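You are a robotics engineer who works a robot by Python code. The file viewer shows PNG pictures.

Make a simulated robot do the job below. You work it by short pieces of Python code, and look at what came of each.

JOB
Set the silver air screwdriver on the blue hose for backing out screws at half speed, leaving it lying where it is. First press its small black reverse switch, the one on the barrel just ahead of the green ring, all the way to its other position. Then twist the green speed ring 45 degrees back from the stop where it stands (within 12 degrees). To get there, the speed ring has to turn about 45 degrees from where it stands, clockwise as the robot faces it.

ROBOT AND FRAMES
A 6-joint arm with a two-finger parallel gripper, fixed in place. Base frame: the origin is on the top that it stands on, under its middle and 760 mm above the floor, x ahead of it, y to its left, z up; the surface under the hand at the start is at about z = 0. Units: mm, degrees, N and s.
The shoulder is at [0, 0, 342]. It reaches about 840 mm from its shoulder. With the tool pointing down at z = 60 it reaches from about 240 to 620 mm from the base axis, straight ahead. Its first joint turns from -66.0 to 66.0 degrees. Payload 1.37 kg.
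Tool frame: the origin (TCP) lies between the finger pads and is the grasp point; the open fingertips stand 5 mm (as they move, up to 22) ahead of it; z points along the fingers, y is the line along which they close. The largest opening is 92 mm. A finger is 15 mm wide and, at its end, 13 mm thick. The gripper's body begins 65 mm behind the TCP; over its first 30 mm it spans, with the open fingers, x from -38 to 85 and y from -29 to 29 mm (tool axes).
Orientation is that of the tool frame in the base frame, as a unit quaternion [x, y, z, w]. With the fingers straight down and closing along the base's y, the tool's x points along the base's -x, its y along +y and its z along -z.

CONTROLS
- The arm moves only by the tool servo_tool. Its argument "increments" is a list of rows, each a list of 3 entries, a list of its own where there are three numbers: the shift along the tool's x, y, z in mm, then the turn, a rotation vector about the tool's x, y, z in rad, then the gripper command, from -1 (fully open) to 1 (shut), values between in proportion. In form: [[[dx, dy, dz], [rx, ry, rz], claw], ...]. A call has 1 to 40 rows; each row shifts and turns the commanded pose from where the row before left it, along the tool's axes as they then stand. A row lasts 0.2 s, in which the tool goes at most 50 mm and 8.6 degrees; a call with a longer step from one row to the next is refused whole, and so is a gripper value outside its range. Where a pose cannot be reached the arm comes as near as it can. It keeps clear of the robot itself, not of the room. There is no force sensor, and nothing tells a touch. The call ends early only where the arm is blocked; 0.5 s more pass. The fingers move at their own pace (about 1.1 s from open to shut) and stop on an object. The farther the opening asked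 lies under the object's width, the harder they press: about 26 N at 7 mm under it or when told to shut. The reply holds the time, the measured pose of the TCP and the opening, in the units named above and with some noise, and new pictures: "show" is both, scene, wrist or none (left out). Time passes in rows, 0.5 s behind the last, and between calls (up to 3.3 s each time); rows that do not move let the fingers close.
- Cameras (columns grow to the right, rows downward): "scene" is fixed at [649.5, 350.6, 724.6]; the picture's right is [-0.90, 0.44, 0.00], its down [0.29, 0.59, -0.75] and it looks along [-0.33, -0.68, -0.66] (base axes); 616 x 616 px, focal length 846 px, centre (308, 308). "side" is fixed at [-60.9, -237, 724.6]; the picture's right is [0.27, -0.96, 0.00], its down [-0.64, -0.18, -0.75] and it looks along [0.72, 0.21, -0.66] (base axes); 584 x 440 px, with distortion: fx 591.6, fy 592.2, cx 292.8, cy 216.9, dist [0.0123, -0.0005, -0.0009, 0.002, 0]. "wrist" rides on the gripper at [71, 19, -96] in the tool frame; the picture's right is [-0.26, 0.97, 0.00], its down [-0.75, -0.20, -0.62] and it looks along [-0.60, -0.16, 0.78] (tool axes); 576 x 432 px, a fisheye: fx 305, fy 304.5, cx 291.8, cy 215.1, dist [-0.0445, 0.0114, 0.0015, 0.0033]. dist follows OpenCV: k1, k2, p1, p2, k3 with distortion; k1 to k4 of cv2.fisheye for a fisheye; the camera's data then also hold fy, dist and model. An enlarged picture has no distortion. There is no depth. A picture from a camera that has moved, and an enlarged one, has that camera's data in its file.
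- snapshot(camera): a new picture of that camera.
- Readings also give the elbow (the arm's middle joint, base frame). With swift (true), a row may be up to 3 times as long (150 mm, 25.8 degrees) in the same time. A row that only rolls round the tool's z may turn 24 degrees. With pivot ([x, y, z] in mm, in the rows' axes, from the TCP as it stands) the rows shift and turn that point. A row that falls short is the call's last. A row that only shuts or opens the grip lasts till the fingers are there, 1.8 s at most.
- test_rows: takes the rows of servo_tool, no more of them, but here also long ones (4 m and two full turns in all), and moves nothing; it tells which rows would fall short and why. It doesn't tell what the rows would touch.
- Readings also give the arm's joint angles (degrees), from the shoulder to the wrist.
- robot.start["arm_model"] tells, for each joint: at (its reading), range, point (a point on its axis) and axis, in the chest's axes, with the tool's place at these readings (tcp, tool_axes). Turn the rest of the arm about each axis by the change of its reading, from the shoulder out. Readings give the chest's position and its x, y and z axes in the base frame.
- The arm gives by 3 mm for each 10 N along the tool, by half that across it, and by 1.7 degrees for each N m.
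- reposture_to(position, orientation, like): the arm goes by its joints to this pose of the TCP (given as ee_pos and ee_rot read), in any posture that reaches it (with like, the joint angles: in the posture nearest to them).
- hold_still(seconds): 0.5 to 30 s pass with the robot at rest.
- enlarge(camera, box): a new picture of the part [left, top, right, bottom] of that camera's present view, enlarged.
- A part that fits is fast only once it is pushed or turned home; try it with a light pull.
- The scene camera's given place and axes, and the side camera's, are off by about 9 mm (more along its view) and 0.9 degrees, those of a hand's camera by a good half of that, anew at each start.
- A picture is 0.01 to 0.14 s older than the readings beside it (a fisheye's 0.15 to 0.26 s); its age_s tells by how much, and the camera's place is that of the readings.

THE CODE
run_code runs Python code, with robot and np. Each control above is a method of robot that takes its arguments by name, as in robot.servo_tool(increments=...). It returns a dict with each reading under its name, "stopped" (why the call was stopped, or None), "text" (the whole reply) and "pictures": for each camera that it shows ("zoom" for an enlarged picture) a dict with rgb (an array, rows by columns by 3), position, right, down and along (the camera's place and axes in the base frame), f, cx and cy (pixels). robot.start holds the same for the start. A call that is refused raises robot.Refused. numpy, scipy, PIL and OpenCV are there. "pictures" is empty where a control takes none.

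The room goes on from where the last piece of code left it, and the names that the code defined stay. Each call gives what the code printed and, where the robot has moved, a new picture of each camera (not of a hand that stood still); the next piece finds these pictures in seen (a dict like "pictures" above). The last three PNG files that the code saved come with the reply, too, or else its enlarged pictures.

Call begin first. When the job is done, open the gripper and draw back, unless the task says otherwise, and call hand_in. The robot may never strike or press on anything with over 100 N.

Request:
begin()

```text
The code runs in /workdir/runs/start0.
time_s: 0.0
ee_pos: [363.7, 102.7, 285.4]
ee_rot: [-0.001, 1.0, 0.001, 0.0]
grip_width: 92.2
joint angles: [-15.7, 22.1, 0.0, 114.5, 0.0, 43.4, 15.7]
elbow: [158.2, 43.5, 663.2]
chest position: [0.4, -0.3, 342.0]
chest axes: [[1.0, 0.0, 0.0], [0.0, 1.0, 0.0], [0.0, 0.0, 1.0]]
at 0 s; pictures: scene, wrist, side
```

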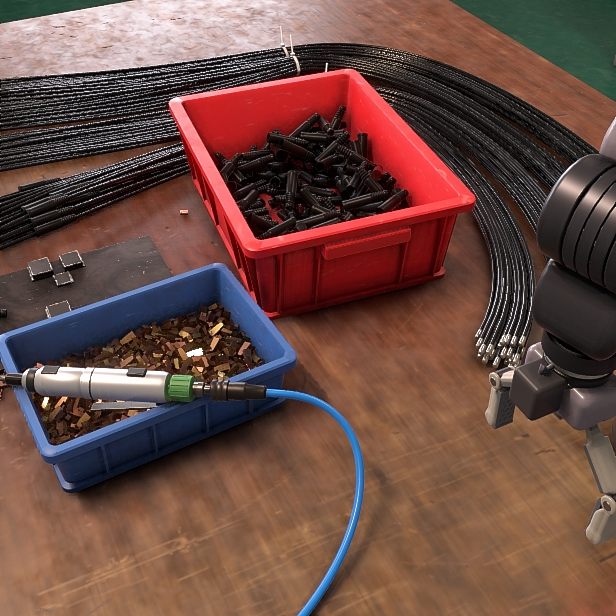

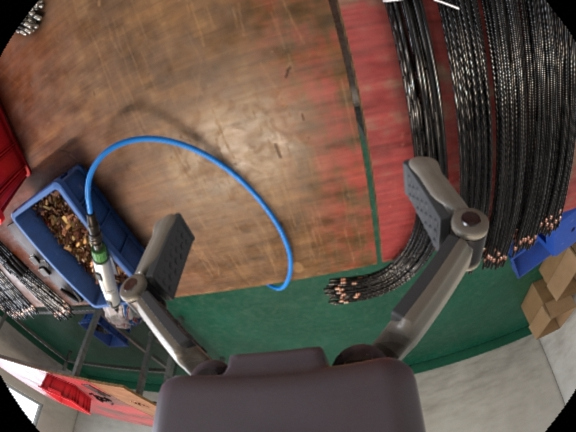

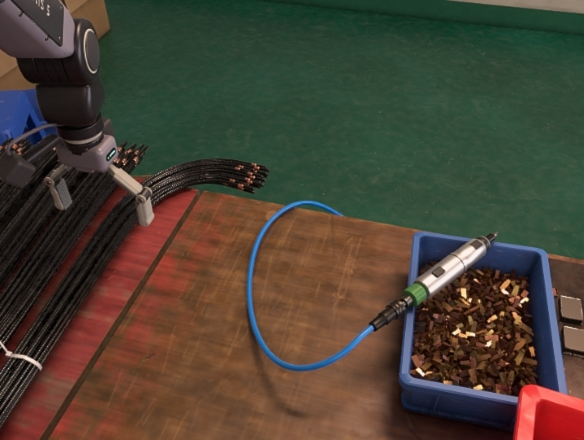

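```python
print(robot.start.keys())
print(robot.start['arm_model'])
for k,p in robot.start['pictures'].items():
    print(k,{a:b for a,b in p.items() if a!='rgb'})
from PIL import Image
z1=robot.enlarge(camera='scene',box=[0,310,290,460])
z2=robot.enlarge(camera='scene',box=[110,335,230,435])
z3=robot.enlarge(camera='side',box=[360,220,510,340])
for i,z in enumerate([z1,z2,z3]):
    p=z['pictures']['zoom']
    print({a:b for a,b in p.items() if a!='rgb'},p['rgb'].shape)
```

```text
dict_keys(['stopped', 'text', 'time_s', 'ee_pos', 'ee_rot', 'grip_width', 'joint angles', 'elbow', 'chest position', 'chest axes', 'pictures', 'arm_model'])
{'at': [-15.74, 22.11, 0.0, 114.5, 0.0, 43.4, 15.74], 'range': [[-64.0, 64.0], [-84.0, 118.0], [0.0, 0.0], [2.0, 147.0], [-164.0, 164.0], [-115.0, 115.0], [-172.0, 172.0]], 'point': [[0.0, 0.0, -122.0], [0.0, 0.0, 0.0], [38.9, 11.0, 99.6], [157.0, 44.3, 320.6], [237.9, 67.1, 276.1], [364.5, 102.7, 136.9], [364.5, 102.7, 68.9]], 'axis': [[0.0, 0.0, -1.0], [-0.2713, 0.9625, 0.0], [0.0, 0.0, 0.0], [-0.2713, 0.9625, 0.0], [0.6613, 0.1864, -0.7266], [-0.2713, 0.9625, 0.0], [0.0, 0.0, -1.0]], 'slides': [False, False, False, False, False, False, False], 'tcp': [364.5, 102.7, -57.1], 'tool_axes': [[-1.0, -0.0001, 0.0], [-0.0001, 1.0, 0.0], [0.0, 0.0, -1.0]]}
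scene {'position': array([649.5, 350.6, 724.6]), 'right': array([-0.898,  0.44 ,  0.   ]), 'down': array([ 0.2897,  0.5913, -0.7526]), 'along': array([-0.3312, -0.6759, -0.6584]), 'f': 846.2, 'cx': 308.0, 'cy': 308.0, 'age_s': 0.056}
wrist {'position': array([293.3, 123.5, 381.4]), 'right': array([0.2615, 0.9652, 0.0014]), 'down': array([ 0.7538, -0.2051,  0.6243]), 'along': array([ 0.6029, -0.1623, -0.7811]), 'f': 305.0, 'cx': 291.8, 'cy': 215.1, 'fy': 304.5, 'dist': array([-0.0445,  0.0114,  0.0015,  0.0033]), 'model': 'fisheye', 'age_s': 0.186}
side {'position': array([ -60.9, -237. ,  724.6]), 'right': array([ 0.2743, -0.9616,  0.    ]), 'down': array([-0.6362, -0.1815, -0.7498]), 'along': array([ 0.7211,  0.2057, -0.6616]), 'f': 591.6, 'cx': 292.8, 'cy': 216.9, 'fy': 592.2, 'dist': array([ 0.0123, -0.0005, -0.0009,  0.002 ,  0.    ]), 'model': 'radial', 'age_s': 0.107}
{'position': array([649.5, 350.6, 724.6]), 'right': array([-0.898,  0.44 ,  0.   ]), 'down': array([ 0.2897,  0.5913, -0.7526]), 'along': array([-0.3312, -0.6759, -0.6584]), 'f': 1797.5, 'cx': 654.2, 'cy': 144.4, 'age_s': 0.056} (616, 616, 3)
{'position': array([649.5, 350.6, 724.6]), 'right': array([-0.898,  0.44 ,  0.   ]), 'down': array([ 0.2897,  0.5913, -0.7526]), 'along': array([-0.3312, -0.6759, -0.6584]), 'f': 4343.9, 'cx': 1016.4, 'cy': -87.3, 'age_s': 0.056} (616, 616, 3)
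{'position': array([ -60.9, -237. ,  724.6]), 'right': array([ 0.2743, -0.9616,  0.    ]), 'down': array([-0.6362, -0.1815, -0.7498]), 'along': array([ 0.7211,  0.2057, -0.6616]), 'f': 2186.0, 'cx': -231.9, 'cy': -11.5, 'age_s': 0.107} (443, 584, 3)
at 0 s; pictures: 002_zoom.png, 003_zoom.png, 004_zoom.png
```

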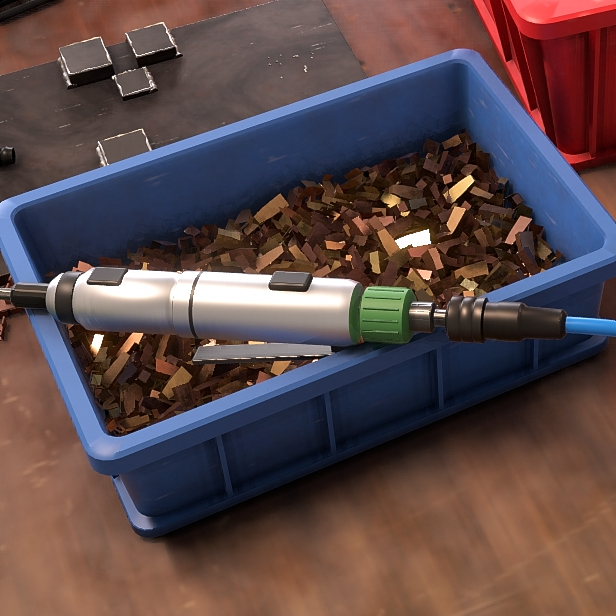

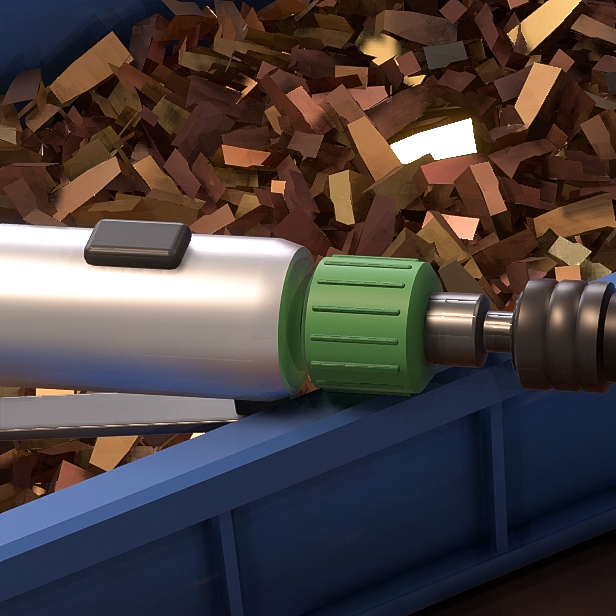

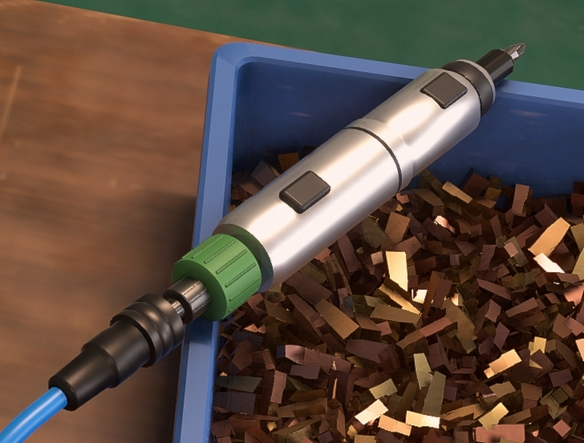

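```python
import cv2
from scipy.spatial.transform import Rotation as Rot
def ray(p,u,v):
    if p.get('model')=='fisheye':
        K=np.array([[p['f'],0,p['cx']],[0,p['fy'],p['cy']],[0,0,1.]])
        x,y=cv2.fisheye.undistortPoints(np.array([[[u,v]]],float),K,np.array(p['dist'],float))[0,0]
    elif p.get('model')=='radial':
        K=np.array([[p['f'],0,p['cx']],[0,p['fy'],p['cy']],[0,0,1.]])
        x,y=cv2.undistortPoints(np.array([[[u,v]]],float),K,np.array(p['dist'],float))[0,0]
    else:
        x=(u-p['cx'])/p['f'];y=(v-p['cy'])/p.get('fy',p['f'])
    d=x*np.array(p['right'])+y*np.array(p['down'])+np.array(p['along'])
    return np.array(p['position'],float),d/np.linalg.norm(d)
def tri(rays):
    A=np.zeros((3,3));b=np.zeros(3)
    for o,d in rays:
        M=np.eye(3)-np.outer(d,d);A+=M;b+=M@o
    x=np.linalg.solve(A,b)
    return x,[round(float(np.linalg.norm(np.cross(x-o,d))),2) for o,d in rays]
def proj(p,X):
    X=np.atleast_2d(X)-np.array(p['position'])
    c=np.stack([X@np.array(p['right']),X@np.array(p['down']),X@np.array(p['along'])],1)
    if p.get('model')=='fisheye':
        K=np.array([[p['f'],0,p['cx']],[0,p['fy'],p['cy']],[0,0,1.]])
        return cv2.fisheye.projectPoints(c[None],np.zeros(3),np.zeros(3),K,np.array(p['dist'],float))[0][0]
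    if p.get('model')=='radial':
        K=np.array([[p['f'],0,p['cx']],[0,p['fy'],p['cy']],[0,0,1.]])
        return cv2.projectPoints(c[None],np.zeros(3),np.zeros(3),K,np.array(p['dist'],float))[0][:,0]
    return np.stack([p['cx']+p['f']*c[:,0]/c[:,2],p['cy']+p.get('fy',p['f'])*c[:,1]/c[:,2]],1)
np.set_printoptions(precision=2,suppress=True)
Z1,Z2,Z3=[z['pictures']['zoom'] for z in (z1,z2,z3)]
print('switch',tri([ray(Z2,138,238),ray(Z3,305,189)]))
print('front pad',tri([ray(Z1,107,274),ray(Z3,443,89)]))
print('ring',tri([ray(Z2,370,325),ray(Z3,217,277)]))
print('hose start',tri([ray(Z1,566,325),ray(Z3,60,397)]))
print('nose',tri([ray(Z1,14,295),ray(Z3,505,60)]))
z4=robot.enlarge(camera='scene',box=[112,347,162,397])
z5=robot.enlarge(camera='side',box=[405,250,465,310])
```

```text
switch (array([ 542.79, -272.23,  114.13]), [6.09, 6.09])
front pad (array([ 620.21, -321.07,  107.76]), [5.93, 5.93])
ring (array([ 505.69, -245.89,   96.62]), [5.99, 5.99])
hose start (array([ 432.14, -199.19,   99.29]), [5.8, 5.8])
nose (array([ 664.15, -347.23,   89.85]), [6.81, 6.81])
at 0 s; pictures: 005_zoom.png, 006_zoom.png
```

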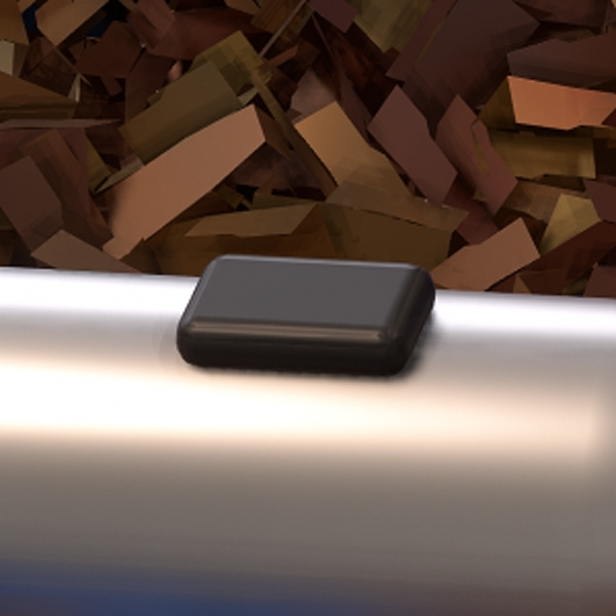

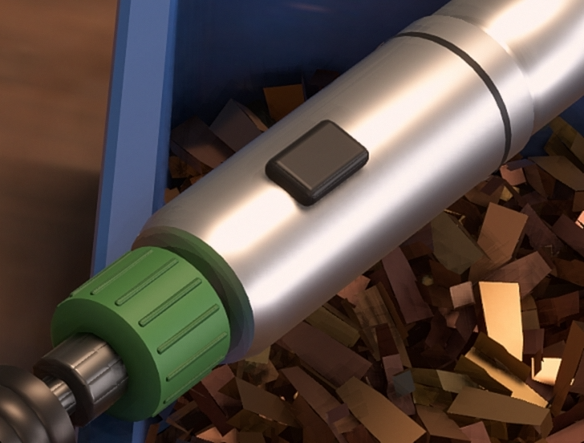

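```python
def Rdown(yaw):
    return Rot.from_euler('z',yaw,degrees=True)*Rot.from_matrix(np.diag([-1.,1,-1]))
cmd={'p':np.array([364.2,102.7,285.1]),'R':Rdown(0),'g':-1.0}
last={}
def rows_to(p0,R0,p1,R1,g,step=30,astep=6,n=None):
    dp=np.array(p1,float)-p0
    rv=(R0.inv()*R1).as_rotvec()
    if n is None:
        n=int(max(1,np.ceil(np.linalg.norm(dp)/step),np.ceil(np.degrees(np.linalg.norm(rv))/astep)))
    rows=[];R=R0
    for i in range(n):
        rows.append([R.inv().apply(dp/n).tolist(),(rv/n).tolist(),float(g)])
        R=R*Rot.from_rotvec(rv/n)
    return rows
def report(r):
    global last
    last=r
    p=np.array(r['ee_pos']);R=Rot.from_quat(r['ee_rot'])
    print('t',r['time_s'],'pos',p,'err',p-cmd['p'],'rot err',np.degrees((R*cmd['R'].inv()).as_rotvec()),'w',r['grip_width'],'stopped',r['stopped'],'J',r['joint angles'])
def go(p=None,R=None,g=None,step=30,astep=6,n=None,show='none',test=False):
    p=cmd['p'] if p is None else np.array(p,float)
    R=cmd['R'] if R is None else R
    g=cmd['g'] if g is None else g
    rows=rows_to(cmd['p'],cmd['R'],p,R,g,step,astep,n)
    if test:
        t=robot.test_rows(increments=rows);print(t['text']);return t
    r=robot.servo_tool(increments=rows,show=show)
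    cmd.update(p=p,R=R,g=g)
    report(r)
    return r
t=go([500,-245,230],Rdown(-32.5),test=True)
t=go([543,-272,135],Rdown(-32.5),test=True)
```

```text
every row is in reach
every row is in reach
at 0 s; pictures: scene, wrist, side
```

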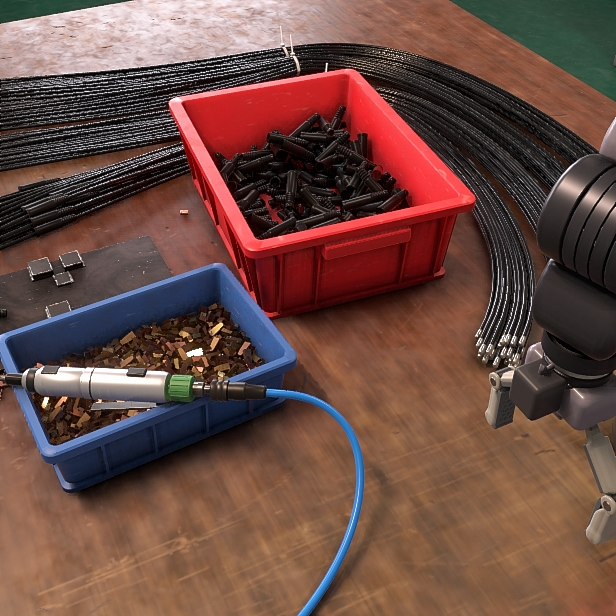

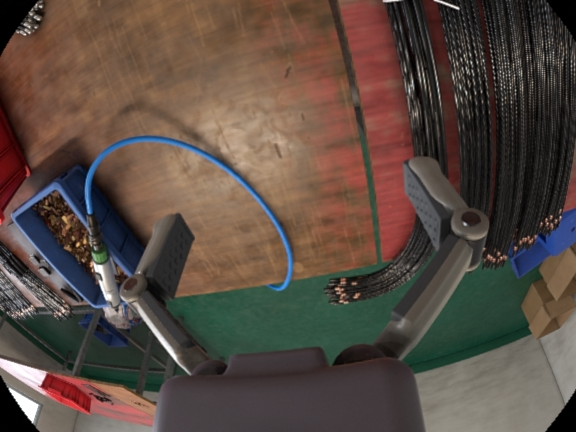

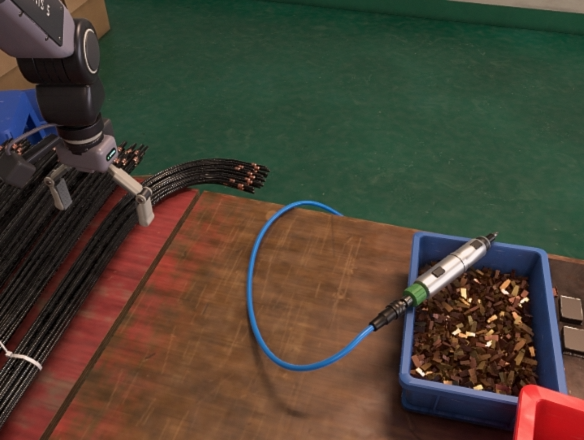

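```python
r=go([495,-240,210],Rdown(-32.5))
```

```text
t 3.1 pos [ 493.9 -239.9  210. ] err [-1.1  0.1  0. ] rot err [ 0.11 -0.03 -0.02] w 92.2 stopped None J [25.9, 51.8, 0.0, 72.8, 0.1, 55.4, 6.5]
at 3 s; pictures: scene, wrist, side
```

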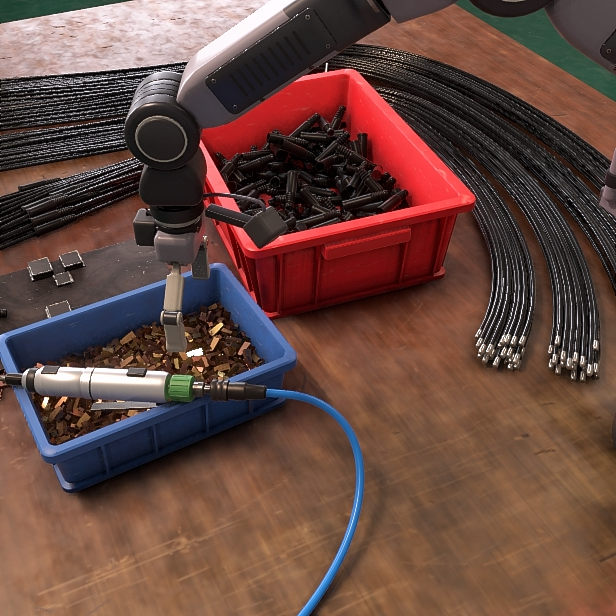

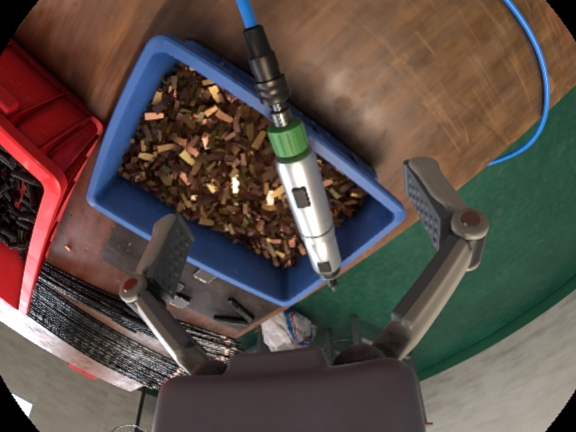

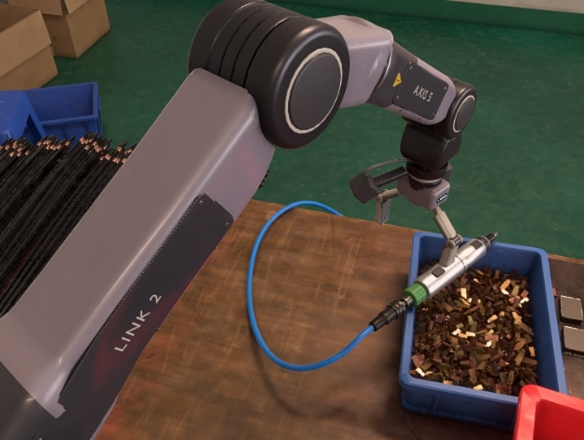

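```python
a=np.array([np.cos(np.radians(-32.5)),np.sin(np.radians(-32.5)),0]); b=np.array([-a[1],a[0],0]); up=np.array([0,0,1.])
def zoom_at(cam,X,half,name=None):
    s=robot.snapshot(camera=cam)['pictures'][cam]
    u,v=proj(s,X)[0]
    H,W=s['rgb'].shape[:2]
    hw=half*W/H
    l=int(np.clip(u-hw,0,W-2*hw));t=int(np.clip(v-half,0,H-2*half))
    z=robot.enlarge(camera=cam,box=[l,t,int(l+2*hw),int(t+2*half)])['pictures']['zoom']
    if name: Image.fromarray(z['rgb']).save(name+'.png')
    return z
C=np.array([525,-259,105.])
W1=zoom_at('wrist',C,70,'w1')
go(np.array([520,-256,200])+b*80)
W2=zoom_at('wrist',C,70,'w2')
go(np.array([520,-256,200])-b*100)
W3=zoom_at('wrist',C,70,'w3')
for w in (W1,W2,W3): print({k:v for k,v in w.items() if k!='rgb'})
```

```text
t 4.2 pos [ 563.3 -189.3  201.4] err [ 0.32 -0.77  1.4 ] rot err [0.   0.   0.09] w 92.2 stopped None J [18.7, 60.6, 0.0, 55.5, 0.0, 63.9, 13.8]
t 5.9 pos [ 466.2 -342.6  199.1] err [-0.07 -2.26 -0.9 ] rot err [ 0.05 -0.25  0.09] w 92.2 stopped None J [36.2, 57.8, 0.0, 62.2, 0.1, 59.9, -3.9]
{'position': array([ 444.6, -183.9,  306.3]), 'right': array([0.74, 0.67, 0.  ]), 'down': array([ 0.53, -0.58,  0.62]), 'along': array([ 0.42, -0.46, -0.78]), 'f': 849.3, 'cx': 253.7, 'cy': 458.7, 'age_s': 0.182}
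{'position': array([ 513.2, -134.6,  295.9]), 'right': array([ 0.74,  0.67, -0.  ]), 'down': array([ 0.53, -0.58,  0.62]), 'along': array([ 0.42, -0.46, -0.78]), 'f': 719.0, 'cx': 598.9, 'cy': 461.4, 'age_s': 0.174}
{'position': array([ 418.5, -286.3,  294.2]), 'right': array([0.74, 0.67, 0.  ]), 'down': array([ 0.52, -0.58,  0.63]), 'along': array([ 0.42, -0.46, -0.78]), 'f': 535.4, 'cx': -84.4, 'cy': 590.5, 'age_s': 0.172}
at 6 s; pictures: scene, wrist, side, w1.png, w2.png, w3.png
```

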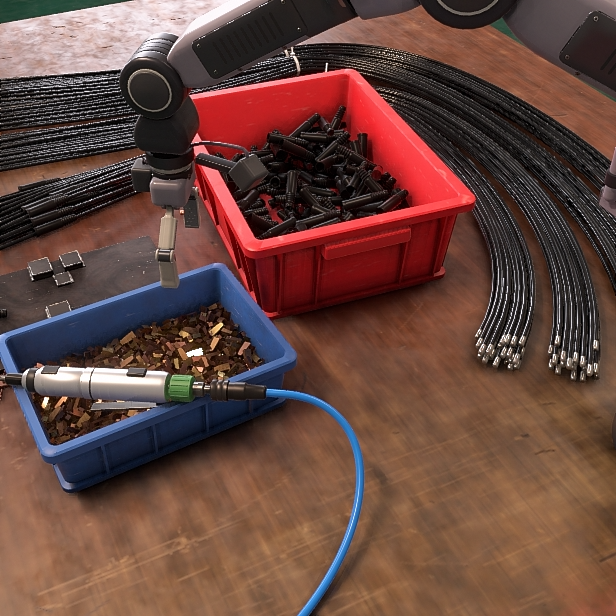

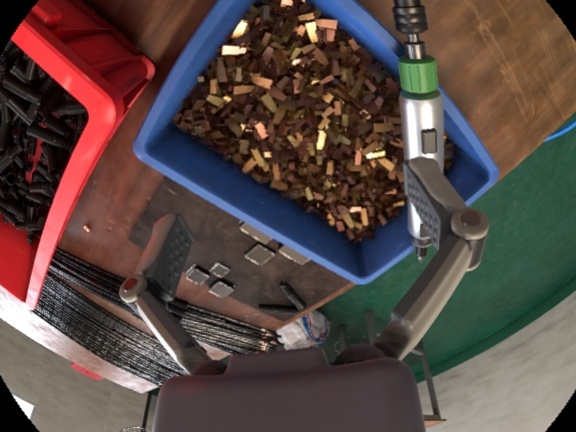

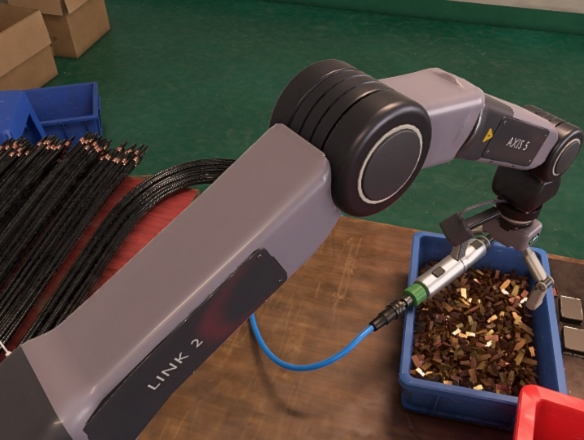

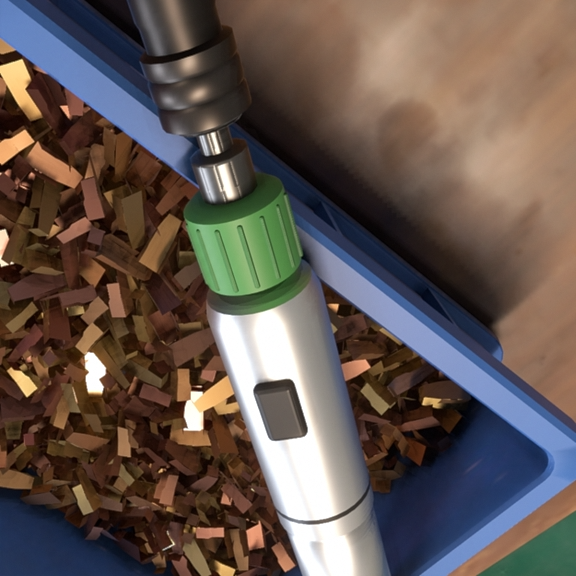

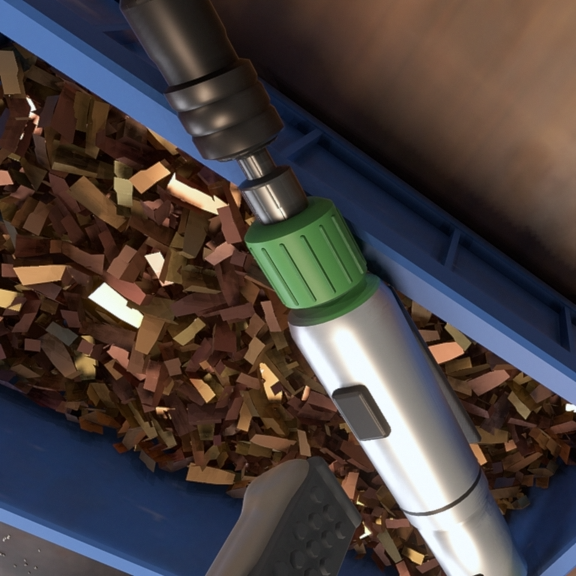

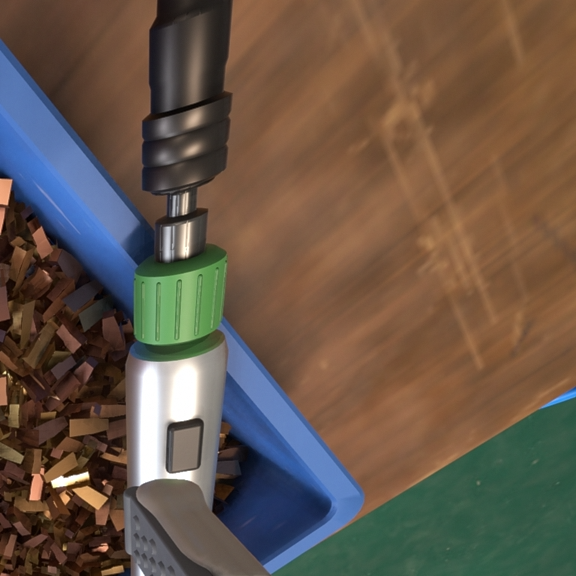

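```python
views=[]
def grab(name,X=None,half=60):
    X=C if X is None else X
    robot.hold_still(seconds=0.5)
    s=robot.snapshot(camera='wrist')
    z=zoom_at('wrist',X,half,name)
    views.append(dict(name=name,full=s['pictures']['wrist'],zoom=z,pos=s.get('ee_pos'),rot=s.get('ee_rot'),cmdp=cmd['p'].copy(),cmdR=cmd['R']))
    return z
go(np.array([530,-263,190]))
grab('v1')
go(np.array([530,-263,190])-b*(-10),Rdown(-32.5+90),astep=12)
grab('v2')
go(np.array([530,-263,190]),Rdown(-32.5),astep=12)
go(np.array([530,-263,190])-b*10,Rdown(-32.5-90),astep=12)
grab('v3')
print(views[0]['pos'],views[0]['rot'])
```

```text
t 7.2 pos [ 529.5 -261.8  187.5] err [-0.5  1.2 -2.5] rot err [0.   0.   0.09] w 92.2 stopped None J [26.5, 61.0, 0.0, 57.1, 0.0, 61.8, 5.9]
t 9.7 pos [ 537.1 -254.7  190.1] err [ 1.73 -0.13  0.1 ] rot err [0.26 0.01 0.4 ] w 92.2 stopped None J [25.5, 61.5, 0.0, 55.8, 0.2, 62.8, -83.4]
t 12.1 pos [ 530.9 -262.9  188.4] err [ 0.9  0.1 -1.6] rot err [ 0.08 -0.14 -0.02] w 92.2 stopped None J [26.4, 61.2, 0.0, 56.8, 0.0, 61.9, 6.2]
t 14.3 pos [ 524.4 -271.8  190.3] err [-0.23 -0.37  0.3 ] rot err [ 0.05  0.16 -0.01] w 92.2 stopped None J [27.3, 61.0, 0.0, 56.9, 0.0, 62.1, 95.1]
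None None
at 15 s; pictures: scene, wrist, side, v1.png, v2.png, v3.png
```

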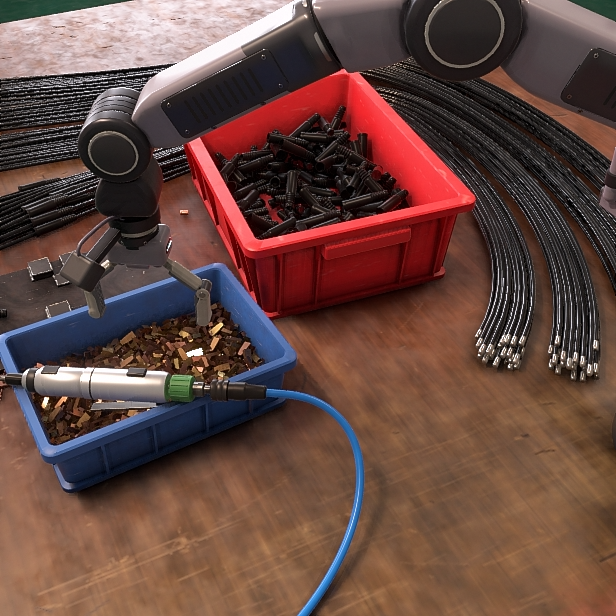

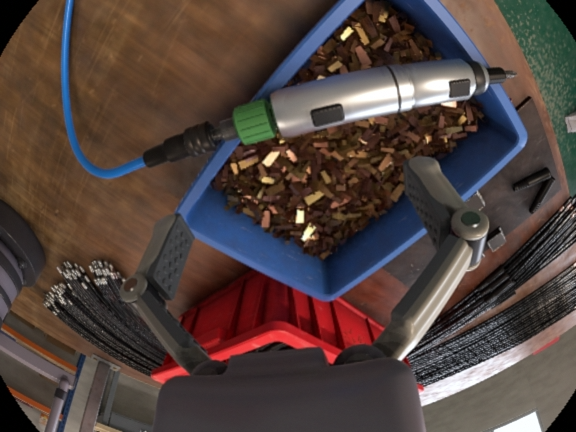

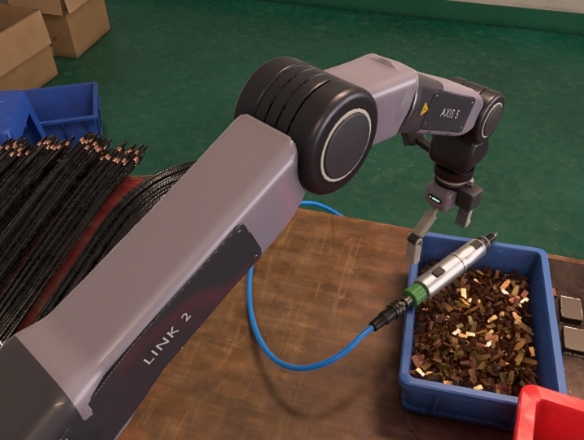

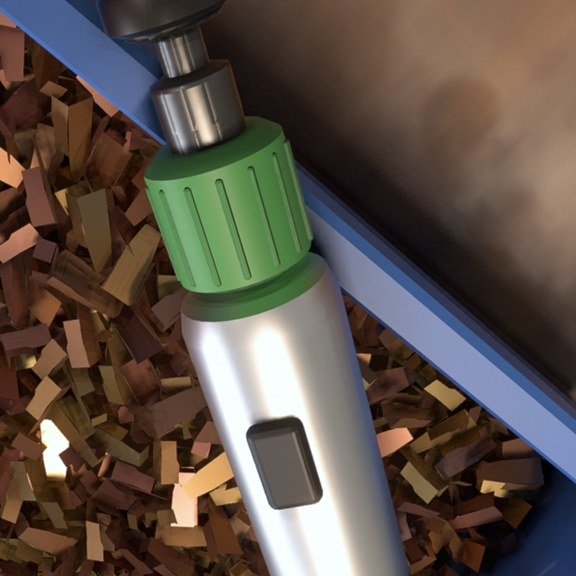

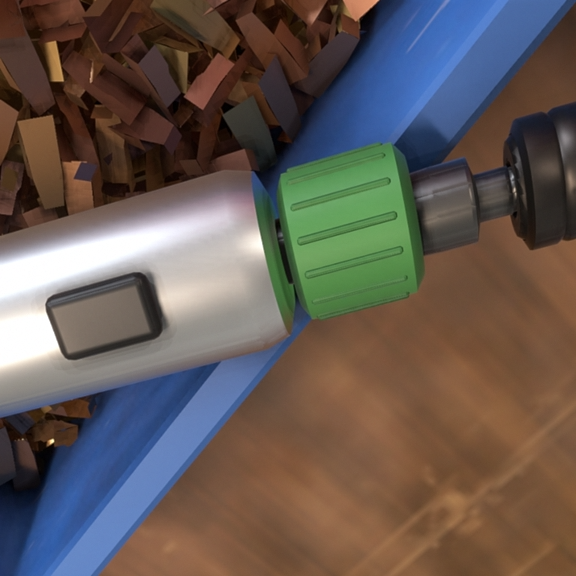

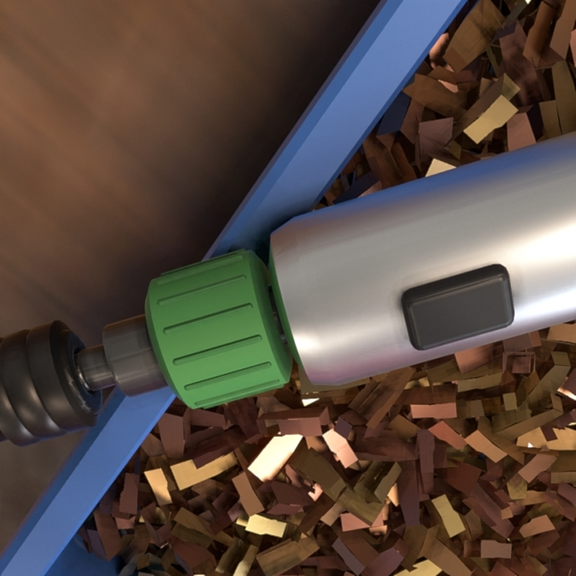

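```python
from scipy.optimize import least_squares
V1,V2,V3=[v['zoom'] for v in views]
from PIL import ImageDraw
def crop(p,box,s=4,grid=10):
    im=Image.fromarray(p['rgb']).crop(box).resize(((box[2]-box[0])*s,(box[3]-box[1])*s),Image.BICUBIC)
    d=ImageDraw.Draw(im)
    for x in range((box[0]//grid+1)*grid,box[2],grid):
        X=(x-box[0]+.5)*s; d.line([X,0,X,6],fill='yellow'); 
        if x%(2*grid)==0:d.text((X-8,8),str(x),fill='yellow')
    for y in range((box[1]//grid+1)*grid,box[3],grid):
        Y=(y-box[1]+.5)*s; d.line([0,Y,6,Y],fill='yellow'); 
        if y%(2*grid)==0:d.text((8,Y-5),str(y),fill='yellow')
    return im
# ribs: rear end / front end, of the ribs numbered from -b to +b
obs={
 'sw':[(V1,(285,464)),(V2,(100,320)),(V3,(459,310)),(W1,(280,410)),(W2,(357,413)),(W3,(187,446))],
}
for k,o in obs.items(): print(k,tri([ray(p,*uv) for p,uv in o]))
ribs={'V1':[((160,189),(196,283)),((186,188),(219,284)),((219,180),(249,277)),((251,168),(278,266)),((274,154),(298,252))],
      'V2':[((385,155),(288,183)),((390,180),(292,208)),((397,213),(298,243)),((402,248),(306,276)),((406,276),(312,304))],
      'V3':[((157,303),(249,276)),((164,330),(256,304)),((174,362),(264,336)),((184,388),(271,364))]}
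VV={'V1':V1,'V2':V2,'V3':V3}
for i in range(5):
    for j in range(5):
        x,e=tri([ray(V1,*ribs['V1'][i][0]),ray(V2,*ribs['V2'][j][0])])
        print('V1',i,'V2',j,x,e)
print(V1['position'],V2['position'],V3['position'])
```

```text
sw (array([ 546.02, -282.04,  108.22]), [1.44, 3.55, 2.46, 0.92, 2.23, 3.32])
V1 0 V2 0 [ 494.23 -262.23   89.67] [0.05, 0.05]
V1 0 V2 1 [ 494.8  -260.21   97.18] [1.19, 1.19]
V1 0 V2 2 [ 495.46 -257.66  106.92] [2.59, 2.59]
V1 0 V2 3 [ 496.26 -255.29  116.39] [4.12, 4.12]
V1 0 V2 4 [ 496.85 -253.52  123.74] [5.28, 5.28]
V1 1 V2 0 [ 496.54 -260.6    82.82] [1.85, 1.85]
V1 1 V2 1 [ 497.07 -258.57   90.47] [0.59, 0.59]
V1 1 V2 2 [ 497.67 -256.02  100.5 ] [0.95, 0.95]
V1 1 V2 3 [ 498.42 -253.66  110.25] [2.62, 2.62]
V1 1 V2 4 [ 498.96 -251.89  117.88] [3.88, 3.88]
V1 2 V2 0 [ 499.42 -257.87   71.92] [4.09, 4.09]
V1 2 V2 1 [ 499.92 -255.84   79.88] [2.68, 2.68]
V1 2 V2 2 [ 500.45 -253.29   90.43] [0.95, 0.95]
V1 2 V2 3 [ 501.15 -250.94  100.74] [0.91, 0.91]
V1 2 V2 4 [ 501.63 -249.18  108.85] [2.31, 2.31]
V1 3 V2 0 [ 502.29 -254.63   59.56] [6.27, 6.27]
V1 3 V2 1 [ 502.76 -252.6    67.82] [4.69, 4.69]
V1 3 V2 2 [ 503.24 -250.06   78.98] [2.74, 2.74]
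V1 3 V2 3 [ 503.89 -247.72   89.92] [0.67, 0.67]
V1 3 V2 4 [ 504.33 -245.99   98.63] [0.88, 0.88]
V1 4 V2 0 [ 504.35 -251.64   47.94] [7.7, 7.7]
V1 4 V2 1 [ 504.82 -249.61   56.59] [5.97, 5.97]
V1 4 V2 2 [ 505.27 -247.08   68.43] [3.86, 3.86]
V1 4 V2 3 [ 505.89 -244.77   80.08] [1.62, 1.62]
V1 4 V2 4 [ 506.29 -243.08   89.41] [0.05, 0.05]
[ 479.3 -209.3  284.4] [ 482.5 -303.9  284.6] [ 580.5 -220.4  285.9]
at 15 s; pictures: none, as the robot has not moved
```

```python
def axes(p): return np.stack([p['right'],p['down'],p['along']],1)
def rect(p,z,cx,cy,half,s):
    n=int(2*half*s)
    xs=cx-half+(np.arange(n)+.5)/s; ys=cy+half-(np.arange(n)+.5)/s
    X,Y=np.meshgrid(xs,ys)
    P=np.stack([X.ravel(),Y.ravel(),np.full(X.size,z)],1)
    uv=proj(p,P).reshape(n,n,2).astype(np.float32)
    im=cv2.remap(p['rgb'],uv[...,0],uv[...,1],cv2.INTER_CUBIC)
    H,W=p['rgb'].shape[:2]
    m=((uv[...,0]>4)&(uv[...,0]<W-5)&(uv[...,1]>4)&(uv[...,1]<H-5)).astype(np.uint8)*255
    return im,m,uv
sift=cv2.SIFT_create(contrastThreshold=0.02)
def feats(p,z,s):
    im,m,uv=rect(p,z,520,-270,170,s)
    k,d=sift.detectAndCompute(cv2.cvtColor(im,cv2.COLOR_RGB2GRAY),m)
    pts=np.array([q.pt for q in k],np.float32)
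    U=cv2.remap(uv,pts[:,0:1],pts[:,1:2],cv2.INTER_LINEAR)[:,0]
    return pts/s,U,d,np.array([q.angle for q in k])
ZS=[W1,W2,W3,V1,V2,V3]
F=[feats(p,45,3.5) for p in ZS]
bf=cv2.BFMatcher()
M=[]
for i in range(6):
    for j in range(i+1,6):
        ms=bf.knnMatch(F[i][2],F[j][2],k=2);c=0
        for m,n in ms:
            if m.distance<0.75*n.distance:
                if np.linalg.norm(F[i][0][m.queryIdx]-F[j][0][m.trainIdx])>45: continue
                if abs((F[i][3][m.queryIdx]-F[j][3][m.trainIdx]+180)%360-180)>25: continue
                r1=ray(ZS[i],*F[i][1][m.queryIdx]);r2=ray(ZS[j],*F[j][1][m.trainIdx])
                x,e=tri([r1,r2])
                if e[0]<7 and -20<x[2]<130:
                    M.append((i,j,F[i][1][m.queryIdx],F[j][1][m.trainIdx],x));c+=1
        print(i,j,c,end='; ')
print()
for v in views:
    print(v['zoom']['position'],v['full']['position'],v['cmdp']+v['cmdR'].apply([71,19,-96]))
```

```text
0 1 49; 0 2 22; 0 3 247; 0 4 7; 0 5 7; 1 2 2; 1 3 23; 1 4 3; 1 5 23; 2 3 8; 2 4 57; 2 5 1; 3 4 8; 3 5 8; 4 5 2; 
[ 479.3 -209.3  284.4] [ 479.3 -209.3  284.4] [ 480.33 -208.83  286.  ]
[ 482.5 -303.9  284.6] [ 482.5 -303.9  284.6] [ 481.2  -304.24  286.  ]
[ 580.5 -220.4  285.9] [ 580.5 -220.4  285.9] [ 578.8  -221.76  286.  ]
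at 15 s; pictures: none, as the robot has not moved
```

```python
camT_axes=np.array([[-0.26,0.97,0.0],[-0.75,-0.20,-0.62],[-0.60,-0.16,0.78]]).T
p0=robot.start['pictures']['wrist']
camT_axes=Rot.from_quat(robot.start['ee_rot']).inv().as_matrix()@axes(p0)
print(camT_axes.T)
def corr(p,t,r,dp=np.zeros(3),dr=np.zeros(3)):
    A=axes(p); Rt=A@camT_axes.T
    q=dict(p); q['position']=np.array(p['position'])+Rt@t+dp
    A2=Rot.from_rotvec(dr).as_matrix()@A@Rot.from_rotvec(r).as_matrix()
    q['right'],q['down'],q['along']=A2.T
    return q
man=[[(3,(285,464)),(4,(100,320)),(5,(459,310)),(0,(280,410)),(1,(357,413)),(2,(187,446))]]
from collections import Counter
cnt=Counter((m[0],m[1]) for m in M)
def dirs(p,U):
    U=np.atleast_2d(U)
    d=np.stack([(U[:,0]-p['cx'])/p['f'],(U[:,1]-p['cy'])/p['f'],np.ones(len(U))],1)@axes(p).T
    return d/np.linalg.norm(d,axis=1,keepdims=True)
G={k:(np.array([m[2] for m in M if (m[0],m[1])==k]),np.array([m[3] for m in M if (m[0],m[1])==k])) for k in cnt}
def cams(x):
    return [corr(p,x[:3],x[3:6],x[6+6*i:9+6*i],x[9+6*i:12+6*i]) for i,p in enumerate(ZS)]
def res(x):
    Q=cams(x);out=[]
    for (i,j),(U1,U2) in G.items():
        d1=dirs(Q[i],U1);d2=dirs(Q[j],U2);n=np.cross(d1,d2);n/=np.linalg.norm(n,axis=1,keepdims=True)
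        out.append(n@(Q[i]['position']-Q[j]['position'])/0.3)
    for tr in man:
        rs=[ray(Q[i],*uv) for i,uv in tr];X,_=tri(rs)
        for o,d in rs: out.append(np.cross(X-o,d)/0.3)
    out.append(x[:3]/4);out.append(x[3:6]/np.radians(.4))
    y=x[6:].reshape(-1,6);out.append((y[:,:3]/0.5).ravel());out.append((y[:,3:]/np.radians(.12)).ravel())
    return np.concatenate(out)
s=least_squares(res,np.zeros(42),loss='soft_l1',x_scale=np.tile([1,1,1,.005,.005,.005],7))
s=least_squares(res,s.x,loss='cauchy',f_scale=2,x_scale=np.tile([1,1,1,.005,.005,.005],7))
print(s.x[:3],np.degrees(s.x[3:6]),np.median(abs(s.fun)));print(s.x[6:].reshape(-1,6)*[1,1,1,57,57,57])
cov=np.linalg.inv(s.jac.T@s.jac);print(np.sqrt(np.diag(cov))[:6]*[1,1,1,57,57,57])
Q=cams(s.x);wt,wr=s.x[:3],s.x[3:6]
print(tri([ray(Q[i],*uv) for i,uv in man[0]]))
for i in range(5):
    print(i,[ (j,)+tri([ray(Q[3],*ribs['V1'][i][0]),ray(Q[4],*ribs['V2'][j][0])]) for j in range(5) if tri([ray(Q[3],*ribs['V1'][i][0]),ray(Q[4],*ribs['V2'][j][0])])[1][0]<0.8])
```

```text
[[-0.26  0.96  0.  ]
 [-0.75 -0.21 -0.62]
 [-0.6  -0.17  0.78]]
[-65.6  -12.56   0.04] [ 0.   -0.01 -0.01] 0.013158537648697349
[[ 34.65 -25.3  -21.11  -0.     0.    -0.  ]
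 [-33.64 -74.35 -10.74   0.     0.    -0.  ]
 [ 60.7   76.78  -9.2   -0.     0.    -0.  ]
 [  0.18   0.11   0.54  -0.    -0.     0.  ]
 [ -0.03  -0.14   0.3    0.    -0.    -0.  ]
 [ -6.13  14.1   -0.62   0.    -0.     0.  ]]
[0.69 0.53 4.   0.4  0.4  0.4 ]
(array([ 528.33, -255.24,  284.39]), [0.02, 0.04, 0.07, 0.02, 0.02, 0.03])
0 [(0, array([ 528.13, -255.16,  284.43]), [0.0, 0.0]), (1, array([ 528.14, -255.15,  284.45]), [0.0, 0.0]), (2, array([ 528.14, -255.14,  284.47]), [0.01, 0.01]), (3, array([ 528.14, -255.14,  284.5 ]), [0.01, 0.01]), (4, array([ 528.14, -255.13,  284.52]), [0.01, 0.01])]
1 [(0, array([ 528.14, -255.15,  284.41]), [0.01, 0.01]), (1, array([ 528.14, -255.15,  284.43]), [0.0, 0.0]), (2, array([ 528.14, -255.14,  284.45]), [0.0, 0.0]), (3, array([ 528.15, -255.13,  284.48]), [0.01, 0.01]), (4, array([ 528.15, -255.13,  284.5 ]), [0.01, 0.01])]
2 [(0, array([ 528.15, -255.14,  284.37]), [0.01, 0.01]), (1, array([ 528.15, -255.14,  284.4 ]), [0.01, 0.01]), (2, array([ 528.15, -255.13,  284.42]), [0.01, 0.01]), (3, array([ 528.16, -255.13,  284.45]), [0.0, 0.0]), (4, array([ 528.16, -255.12,  284.47]), [0.0, 0.0])]
3 [(0, array([ 528.16, -255.13,  284.34]), [0.02, 0.02]), (1, array([ 528.16, -255.13,  284.36]), [0.02, 0.02]), (2, array([ 528.16, -255.12,  284.39]), [0.01, 0.01]), (3, array([ 528.16, -255.12,  284.42]), [0.0, 0.0]), (4, array([ 528.16, -255.11,  284.44]), [0.0, 0.0])]
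4 [(0, array([ 528.17, -255.13,  284.3 ]), [0.02, 0.02]), (1, array([ 528.17, -255.12,  284.33]), [0.02, 0.02]), (2, array([ 528.17, -255.11,  284.36]), [0.01, 0.01]), (3, array([ 528.17, -255.11,  284.39]), [0.01, 0.01]), (4, array([ 528.17, -255.1 ,  284.42]), [0.0, 0.0])]
at 15 s; pictures: none, as the robot has not moved
```

```python
def rob(e): return np.sign(e)*np.sqrt(4*np.log1p(e*e/4))
def res(x):
    Q=cams(x);out=[]
    for (i,j),(U1,U2) in G.items():
        d1=dirs(Q[i],U1);d2=dirs(Q[j],U2);B=Q[i]['position']-Q[j]['position']
        n1=np.cross(B,d1);n2=np.cross(B,d2)
        e=np.sum(n1*d2,1)/np.sqrt((np.sum(n1**2,1)+np.sum(n2**2,1)))
        out.append(rob(e/0.0008))
    for tr in man:
        rs=[ray(Q[i],*uv) for i,uv in tr];X,_=tri(rs)
        for o,d in rs: out.append(np.cross(X-o,d)/np.linalg.norm(X-o)/0.0015)
    out.append(x[:3]/4);out.append(x[3:6]/np.radians(.4))
    y=x[6:].reshape(-1,6);out.append((y[:,:3]/0.5).ravel());out.append((y[:,3:]/np.radians(.12)).ravel())
    return np.concatenate(out)
s=least_squares(res,np.zeros(42),x_scale=np.tile([1,1,1,.005,.005,.005],7))
print(s.x[:3],np.degrees(s.x[3:6]),np.median(abs(s.fun)));print(s.x[6:].reshape(-1,6)*[1,1,1,57,57,57])
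cov=np.linalg.inv(s.jac.T@s.jac);print(np.sqrt(np.diag(cov))[:6]*[1,1,1,57,57,57])
Q=cams(s.x);wt,wr=s.x[:3],s.x[3:6]
print(tri([ray(Q[i],*uv) for i,uv in man[0]]))
for i in range(5):
    print(i,[ (j,)+tri([ray(Q[3],*ribs['V1'][i][0]),ray(Q[4],*ribs['V2'][j][0])]) for j in range(5) if tri([ray(Q[3],*ribs['V1'][i][0]),ray(Q[4],*ribs['V2'][j][0])])[1][0]<0.8])
```

```text
[-2.65 -0.14  0.1 ] [-0.22  0.2   0.24] 0.49184511795474234
[[-0.3   0.39  0.16 -0.02 -0.05 -0.01]
 [-0.17 -0.82  0.71 -0.01  0.03 -0.03]
 [-0.1  -0.46 -0.57  0.04  0.08 -0.03]
 [ 0.49  0.3  -0.15  0.    0.01  0.12]
 [-0.25  0.35 -0.02 -0.01 -0.02  0.06]
 [ 0.32  0.24 -0.13 -0.12 -0.01 -0.11]]
[0.43 0.48 4.   0.1  0.15 0.17]
(array([ 546.78, -281.66,  113.11]), [0.15, 0.55, 0.59, 0.53, 0.7, 0.67])
0 [(1, array([ 496.62, -258.66,  106.61]), [0.09, 0.09])]
1 [(2, array([ 499.33, -254.69,  109.8 ]), [0.3, 0.3])]
2 [(3, array([ 502.63, -249.86,  110.09]), [0.32, 0.32])]
3 [(4, array([ 505.64, -245.16,  108.17]), [0.36, 0.36])]
4 []
at 15 s; pictures: none, as the robot has not moved
```

```python
def ring_pts(x,k,end):
    c=x[:3];yaw,pit,r,L,ph,sp=x[3:9]
    A=np.array([np.cos(yaw)*np.cos(pit),np.sin(yaw)*np.cos(pit),np.sin(pit)]);B=np.array([-np.sin(yaw),np.cos(yaw),0]);U=np.cross(A,B)
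    th=ph+sp*k
    return c+A*L*(1 if end else -1)+r*(np.cos(th)*U+np.sin(th)*B)
best=[]
for off3 in (0,1,2,3):
    O=[(3,k-2,e,ribs['V1'][k][e]) for k in range(5) for e in (0,1)]+[(4,k-3,e,ribs['V2'][k][e]) for k in range(5) for e in (0,1)]+[(5,off3-k,e,ribs['V3'][k][e]) for k in range(4) for e in (0,1)]
    f=lambda x:np.concatenate([proj(Q[i],ring_pts(x,k,e))[0]-uv for i,k,e,uv in O])
    s2=least_squares(f,[509,-256,96,np.radians(-33),0,14,8,0.1,np.radians(30)])
    print(off3,np.sqrt(np.mean(s2.fun**2)),s2.x[:3],np.degrees(s2.x[[3,4,7,8]]),s2.x[5:7])
    best.append(s2)
s2=min(best,key=lambda s:s.cost);RX=s2.x
# the front pad and tip in the full views
FQ=[corr(v['full'],wt,wr,s.x[24+6*i:27+6*i],s.x[27+6*i:30+6*i]) for i,v in enumerate(views)]
Image.fromarray(np.vstack([cv2.resize(v['full']['rgb'],None,fx=1.6,fy=1.6,interpolation=cv2.INTER_CUBIC) for v in views[:2]])).save('f.png')
```

```text
0 14.035050071278832 [  1632.89   4456.53 -10376.8 ] [-32.28  -8.51 -23.38   0.03] [11542.01     9.29]
1 8.086316745324801 [ 509.29 -255.8    93.32] [-33.74  -0.59  15.86  28.79] [12.09  8.98]
2 1.6512755284926102 [ 508.95 -255.13   96.41] [-32.81  -3.08   5.75  26.08] [13.    8.86]
3 6.509076306907719 [ 508.75 -255.3    99.94] [-32.99  -2.46   0.51  24.54] [12.56  8.73]
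at 15 s; pictures: f.png
```

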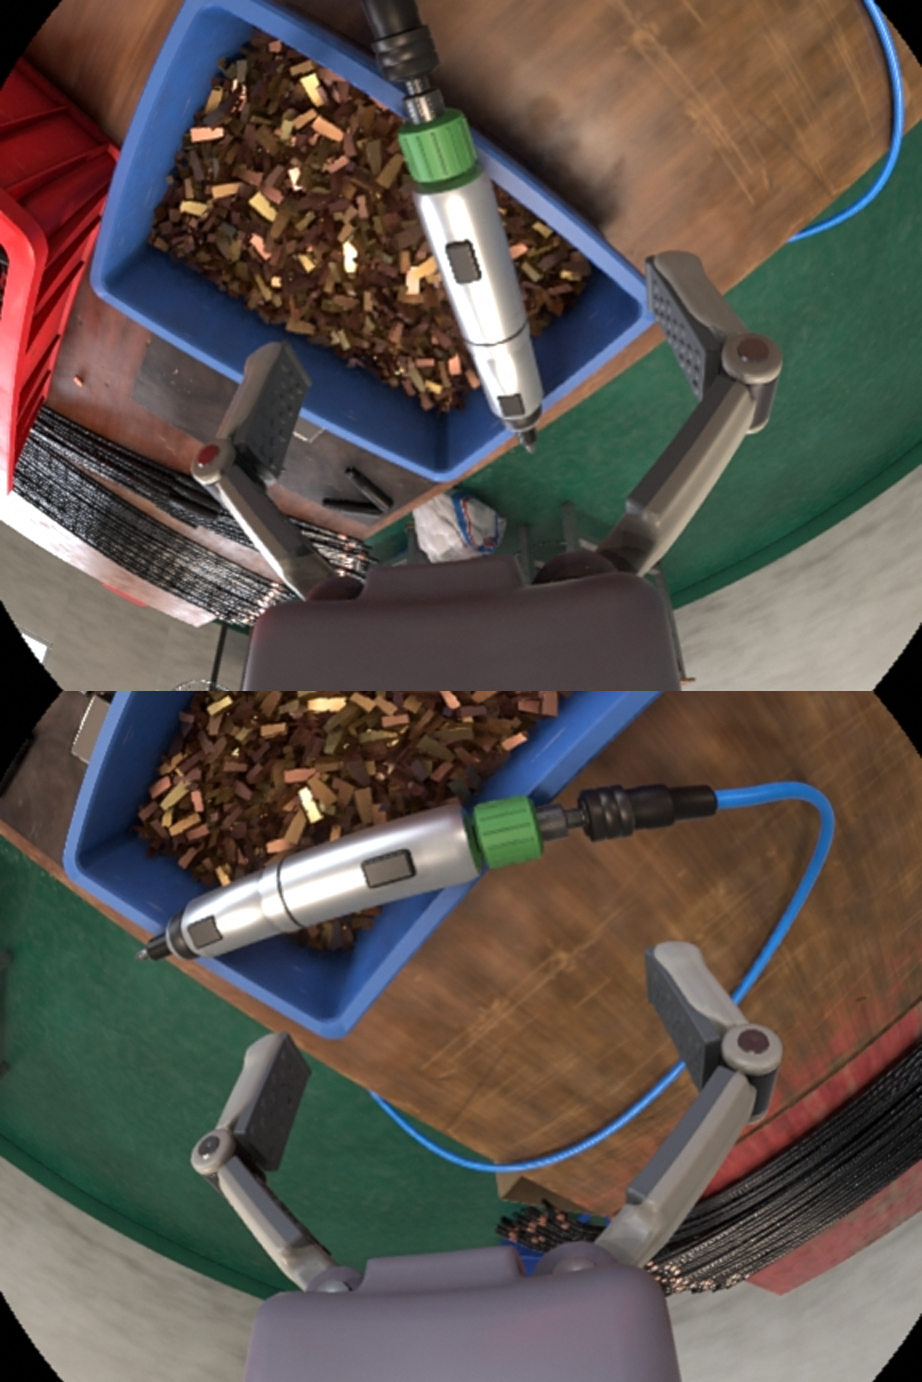

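```python
tip=tri([ray(FQ[0],532/1.6,451/1.6),ray(FQ[1],139/1.6,(957-691)/1.6),ray(FQ[2],516,74)]);print('tip',tip)
pad=tri([ray(FQ[0],511/1.6,404/1.6),ray(FQ[1],205/1.6,(931-691)/1.6),ray(FQ[2],460,88)]);print('pad',pad)
hose=tri([ray(FQ[1],717/1.6,(797-691)/1.6),ray(FQ[2],145,160)]);print('hose',hose)
d=tip[0]-hose[0];print(np.degrees(np.arctan2(d[1],d[0])),np.degrees(np.arcsin(d[2]/np.linalg.norm(d))))
d/=np.linalg.norm(d);print('axis at ring',hose[0]+d*((RX[:3]-hose[0])@d))
# silhouettes of ring: distance of rays to the axis
def dist_axis(q,uv,c,A):
    o,dd=ray(q,*uv);n=np.cross(A,dd);n/=np.linalg.norm(n);return (o-c)@n
c=RX[:3]
for i,pts in [(3,[(161,230),(303,205),(220,450),(378,440)]),(4,[(335,152),(365,310),(100,208),(100,392)]),(5,[(205,260),(240,399),(450,173),(480,341)])]:
    print([round(dist_axis(Q[i],uv,c,d),1) for uv in pts])
ims=[]
for z in (74,79,84):
    row=[]
    for i in (4,5):
        im,m,uv=rect(Q[i],z,512,-255,40,5);row.append(im)
    ims.append(np.hstack([row[0],row[1],(row[0]//2+row[1]//2)]))
Image.fromarray(np.vstack(ims)).save('r.png')
```

```text
tip (array([ 681.12, -364.08,   88.36]), [0.28, 1.66, 1.59])
pad (array([ 626.29, -331.81,  103.89]), [0.26, 0.83, 0.74])
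hose (array([ 431.47, -206.61,   96.27]), [0.07, 0.07])
-32.24274746136087 -1.5349804969557526
axis at ring [ 508.73 -255.34   93.82]
[np.float64(-13.5), np.float64(13.2), np.float64(-17.4), np.float64(16.3)]
[np.float64(-14.0), np.float64(13.8), np.float64(-16.2), np.float64(16.1)]
[np.float64(13.9), np.float64(-13.6), np.float64(16.0), np.float64(-15.3)]
at 15 s; pictures: r.png
```

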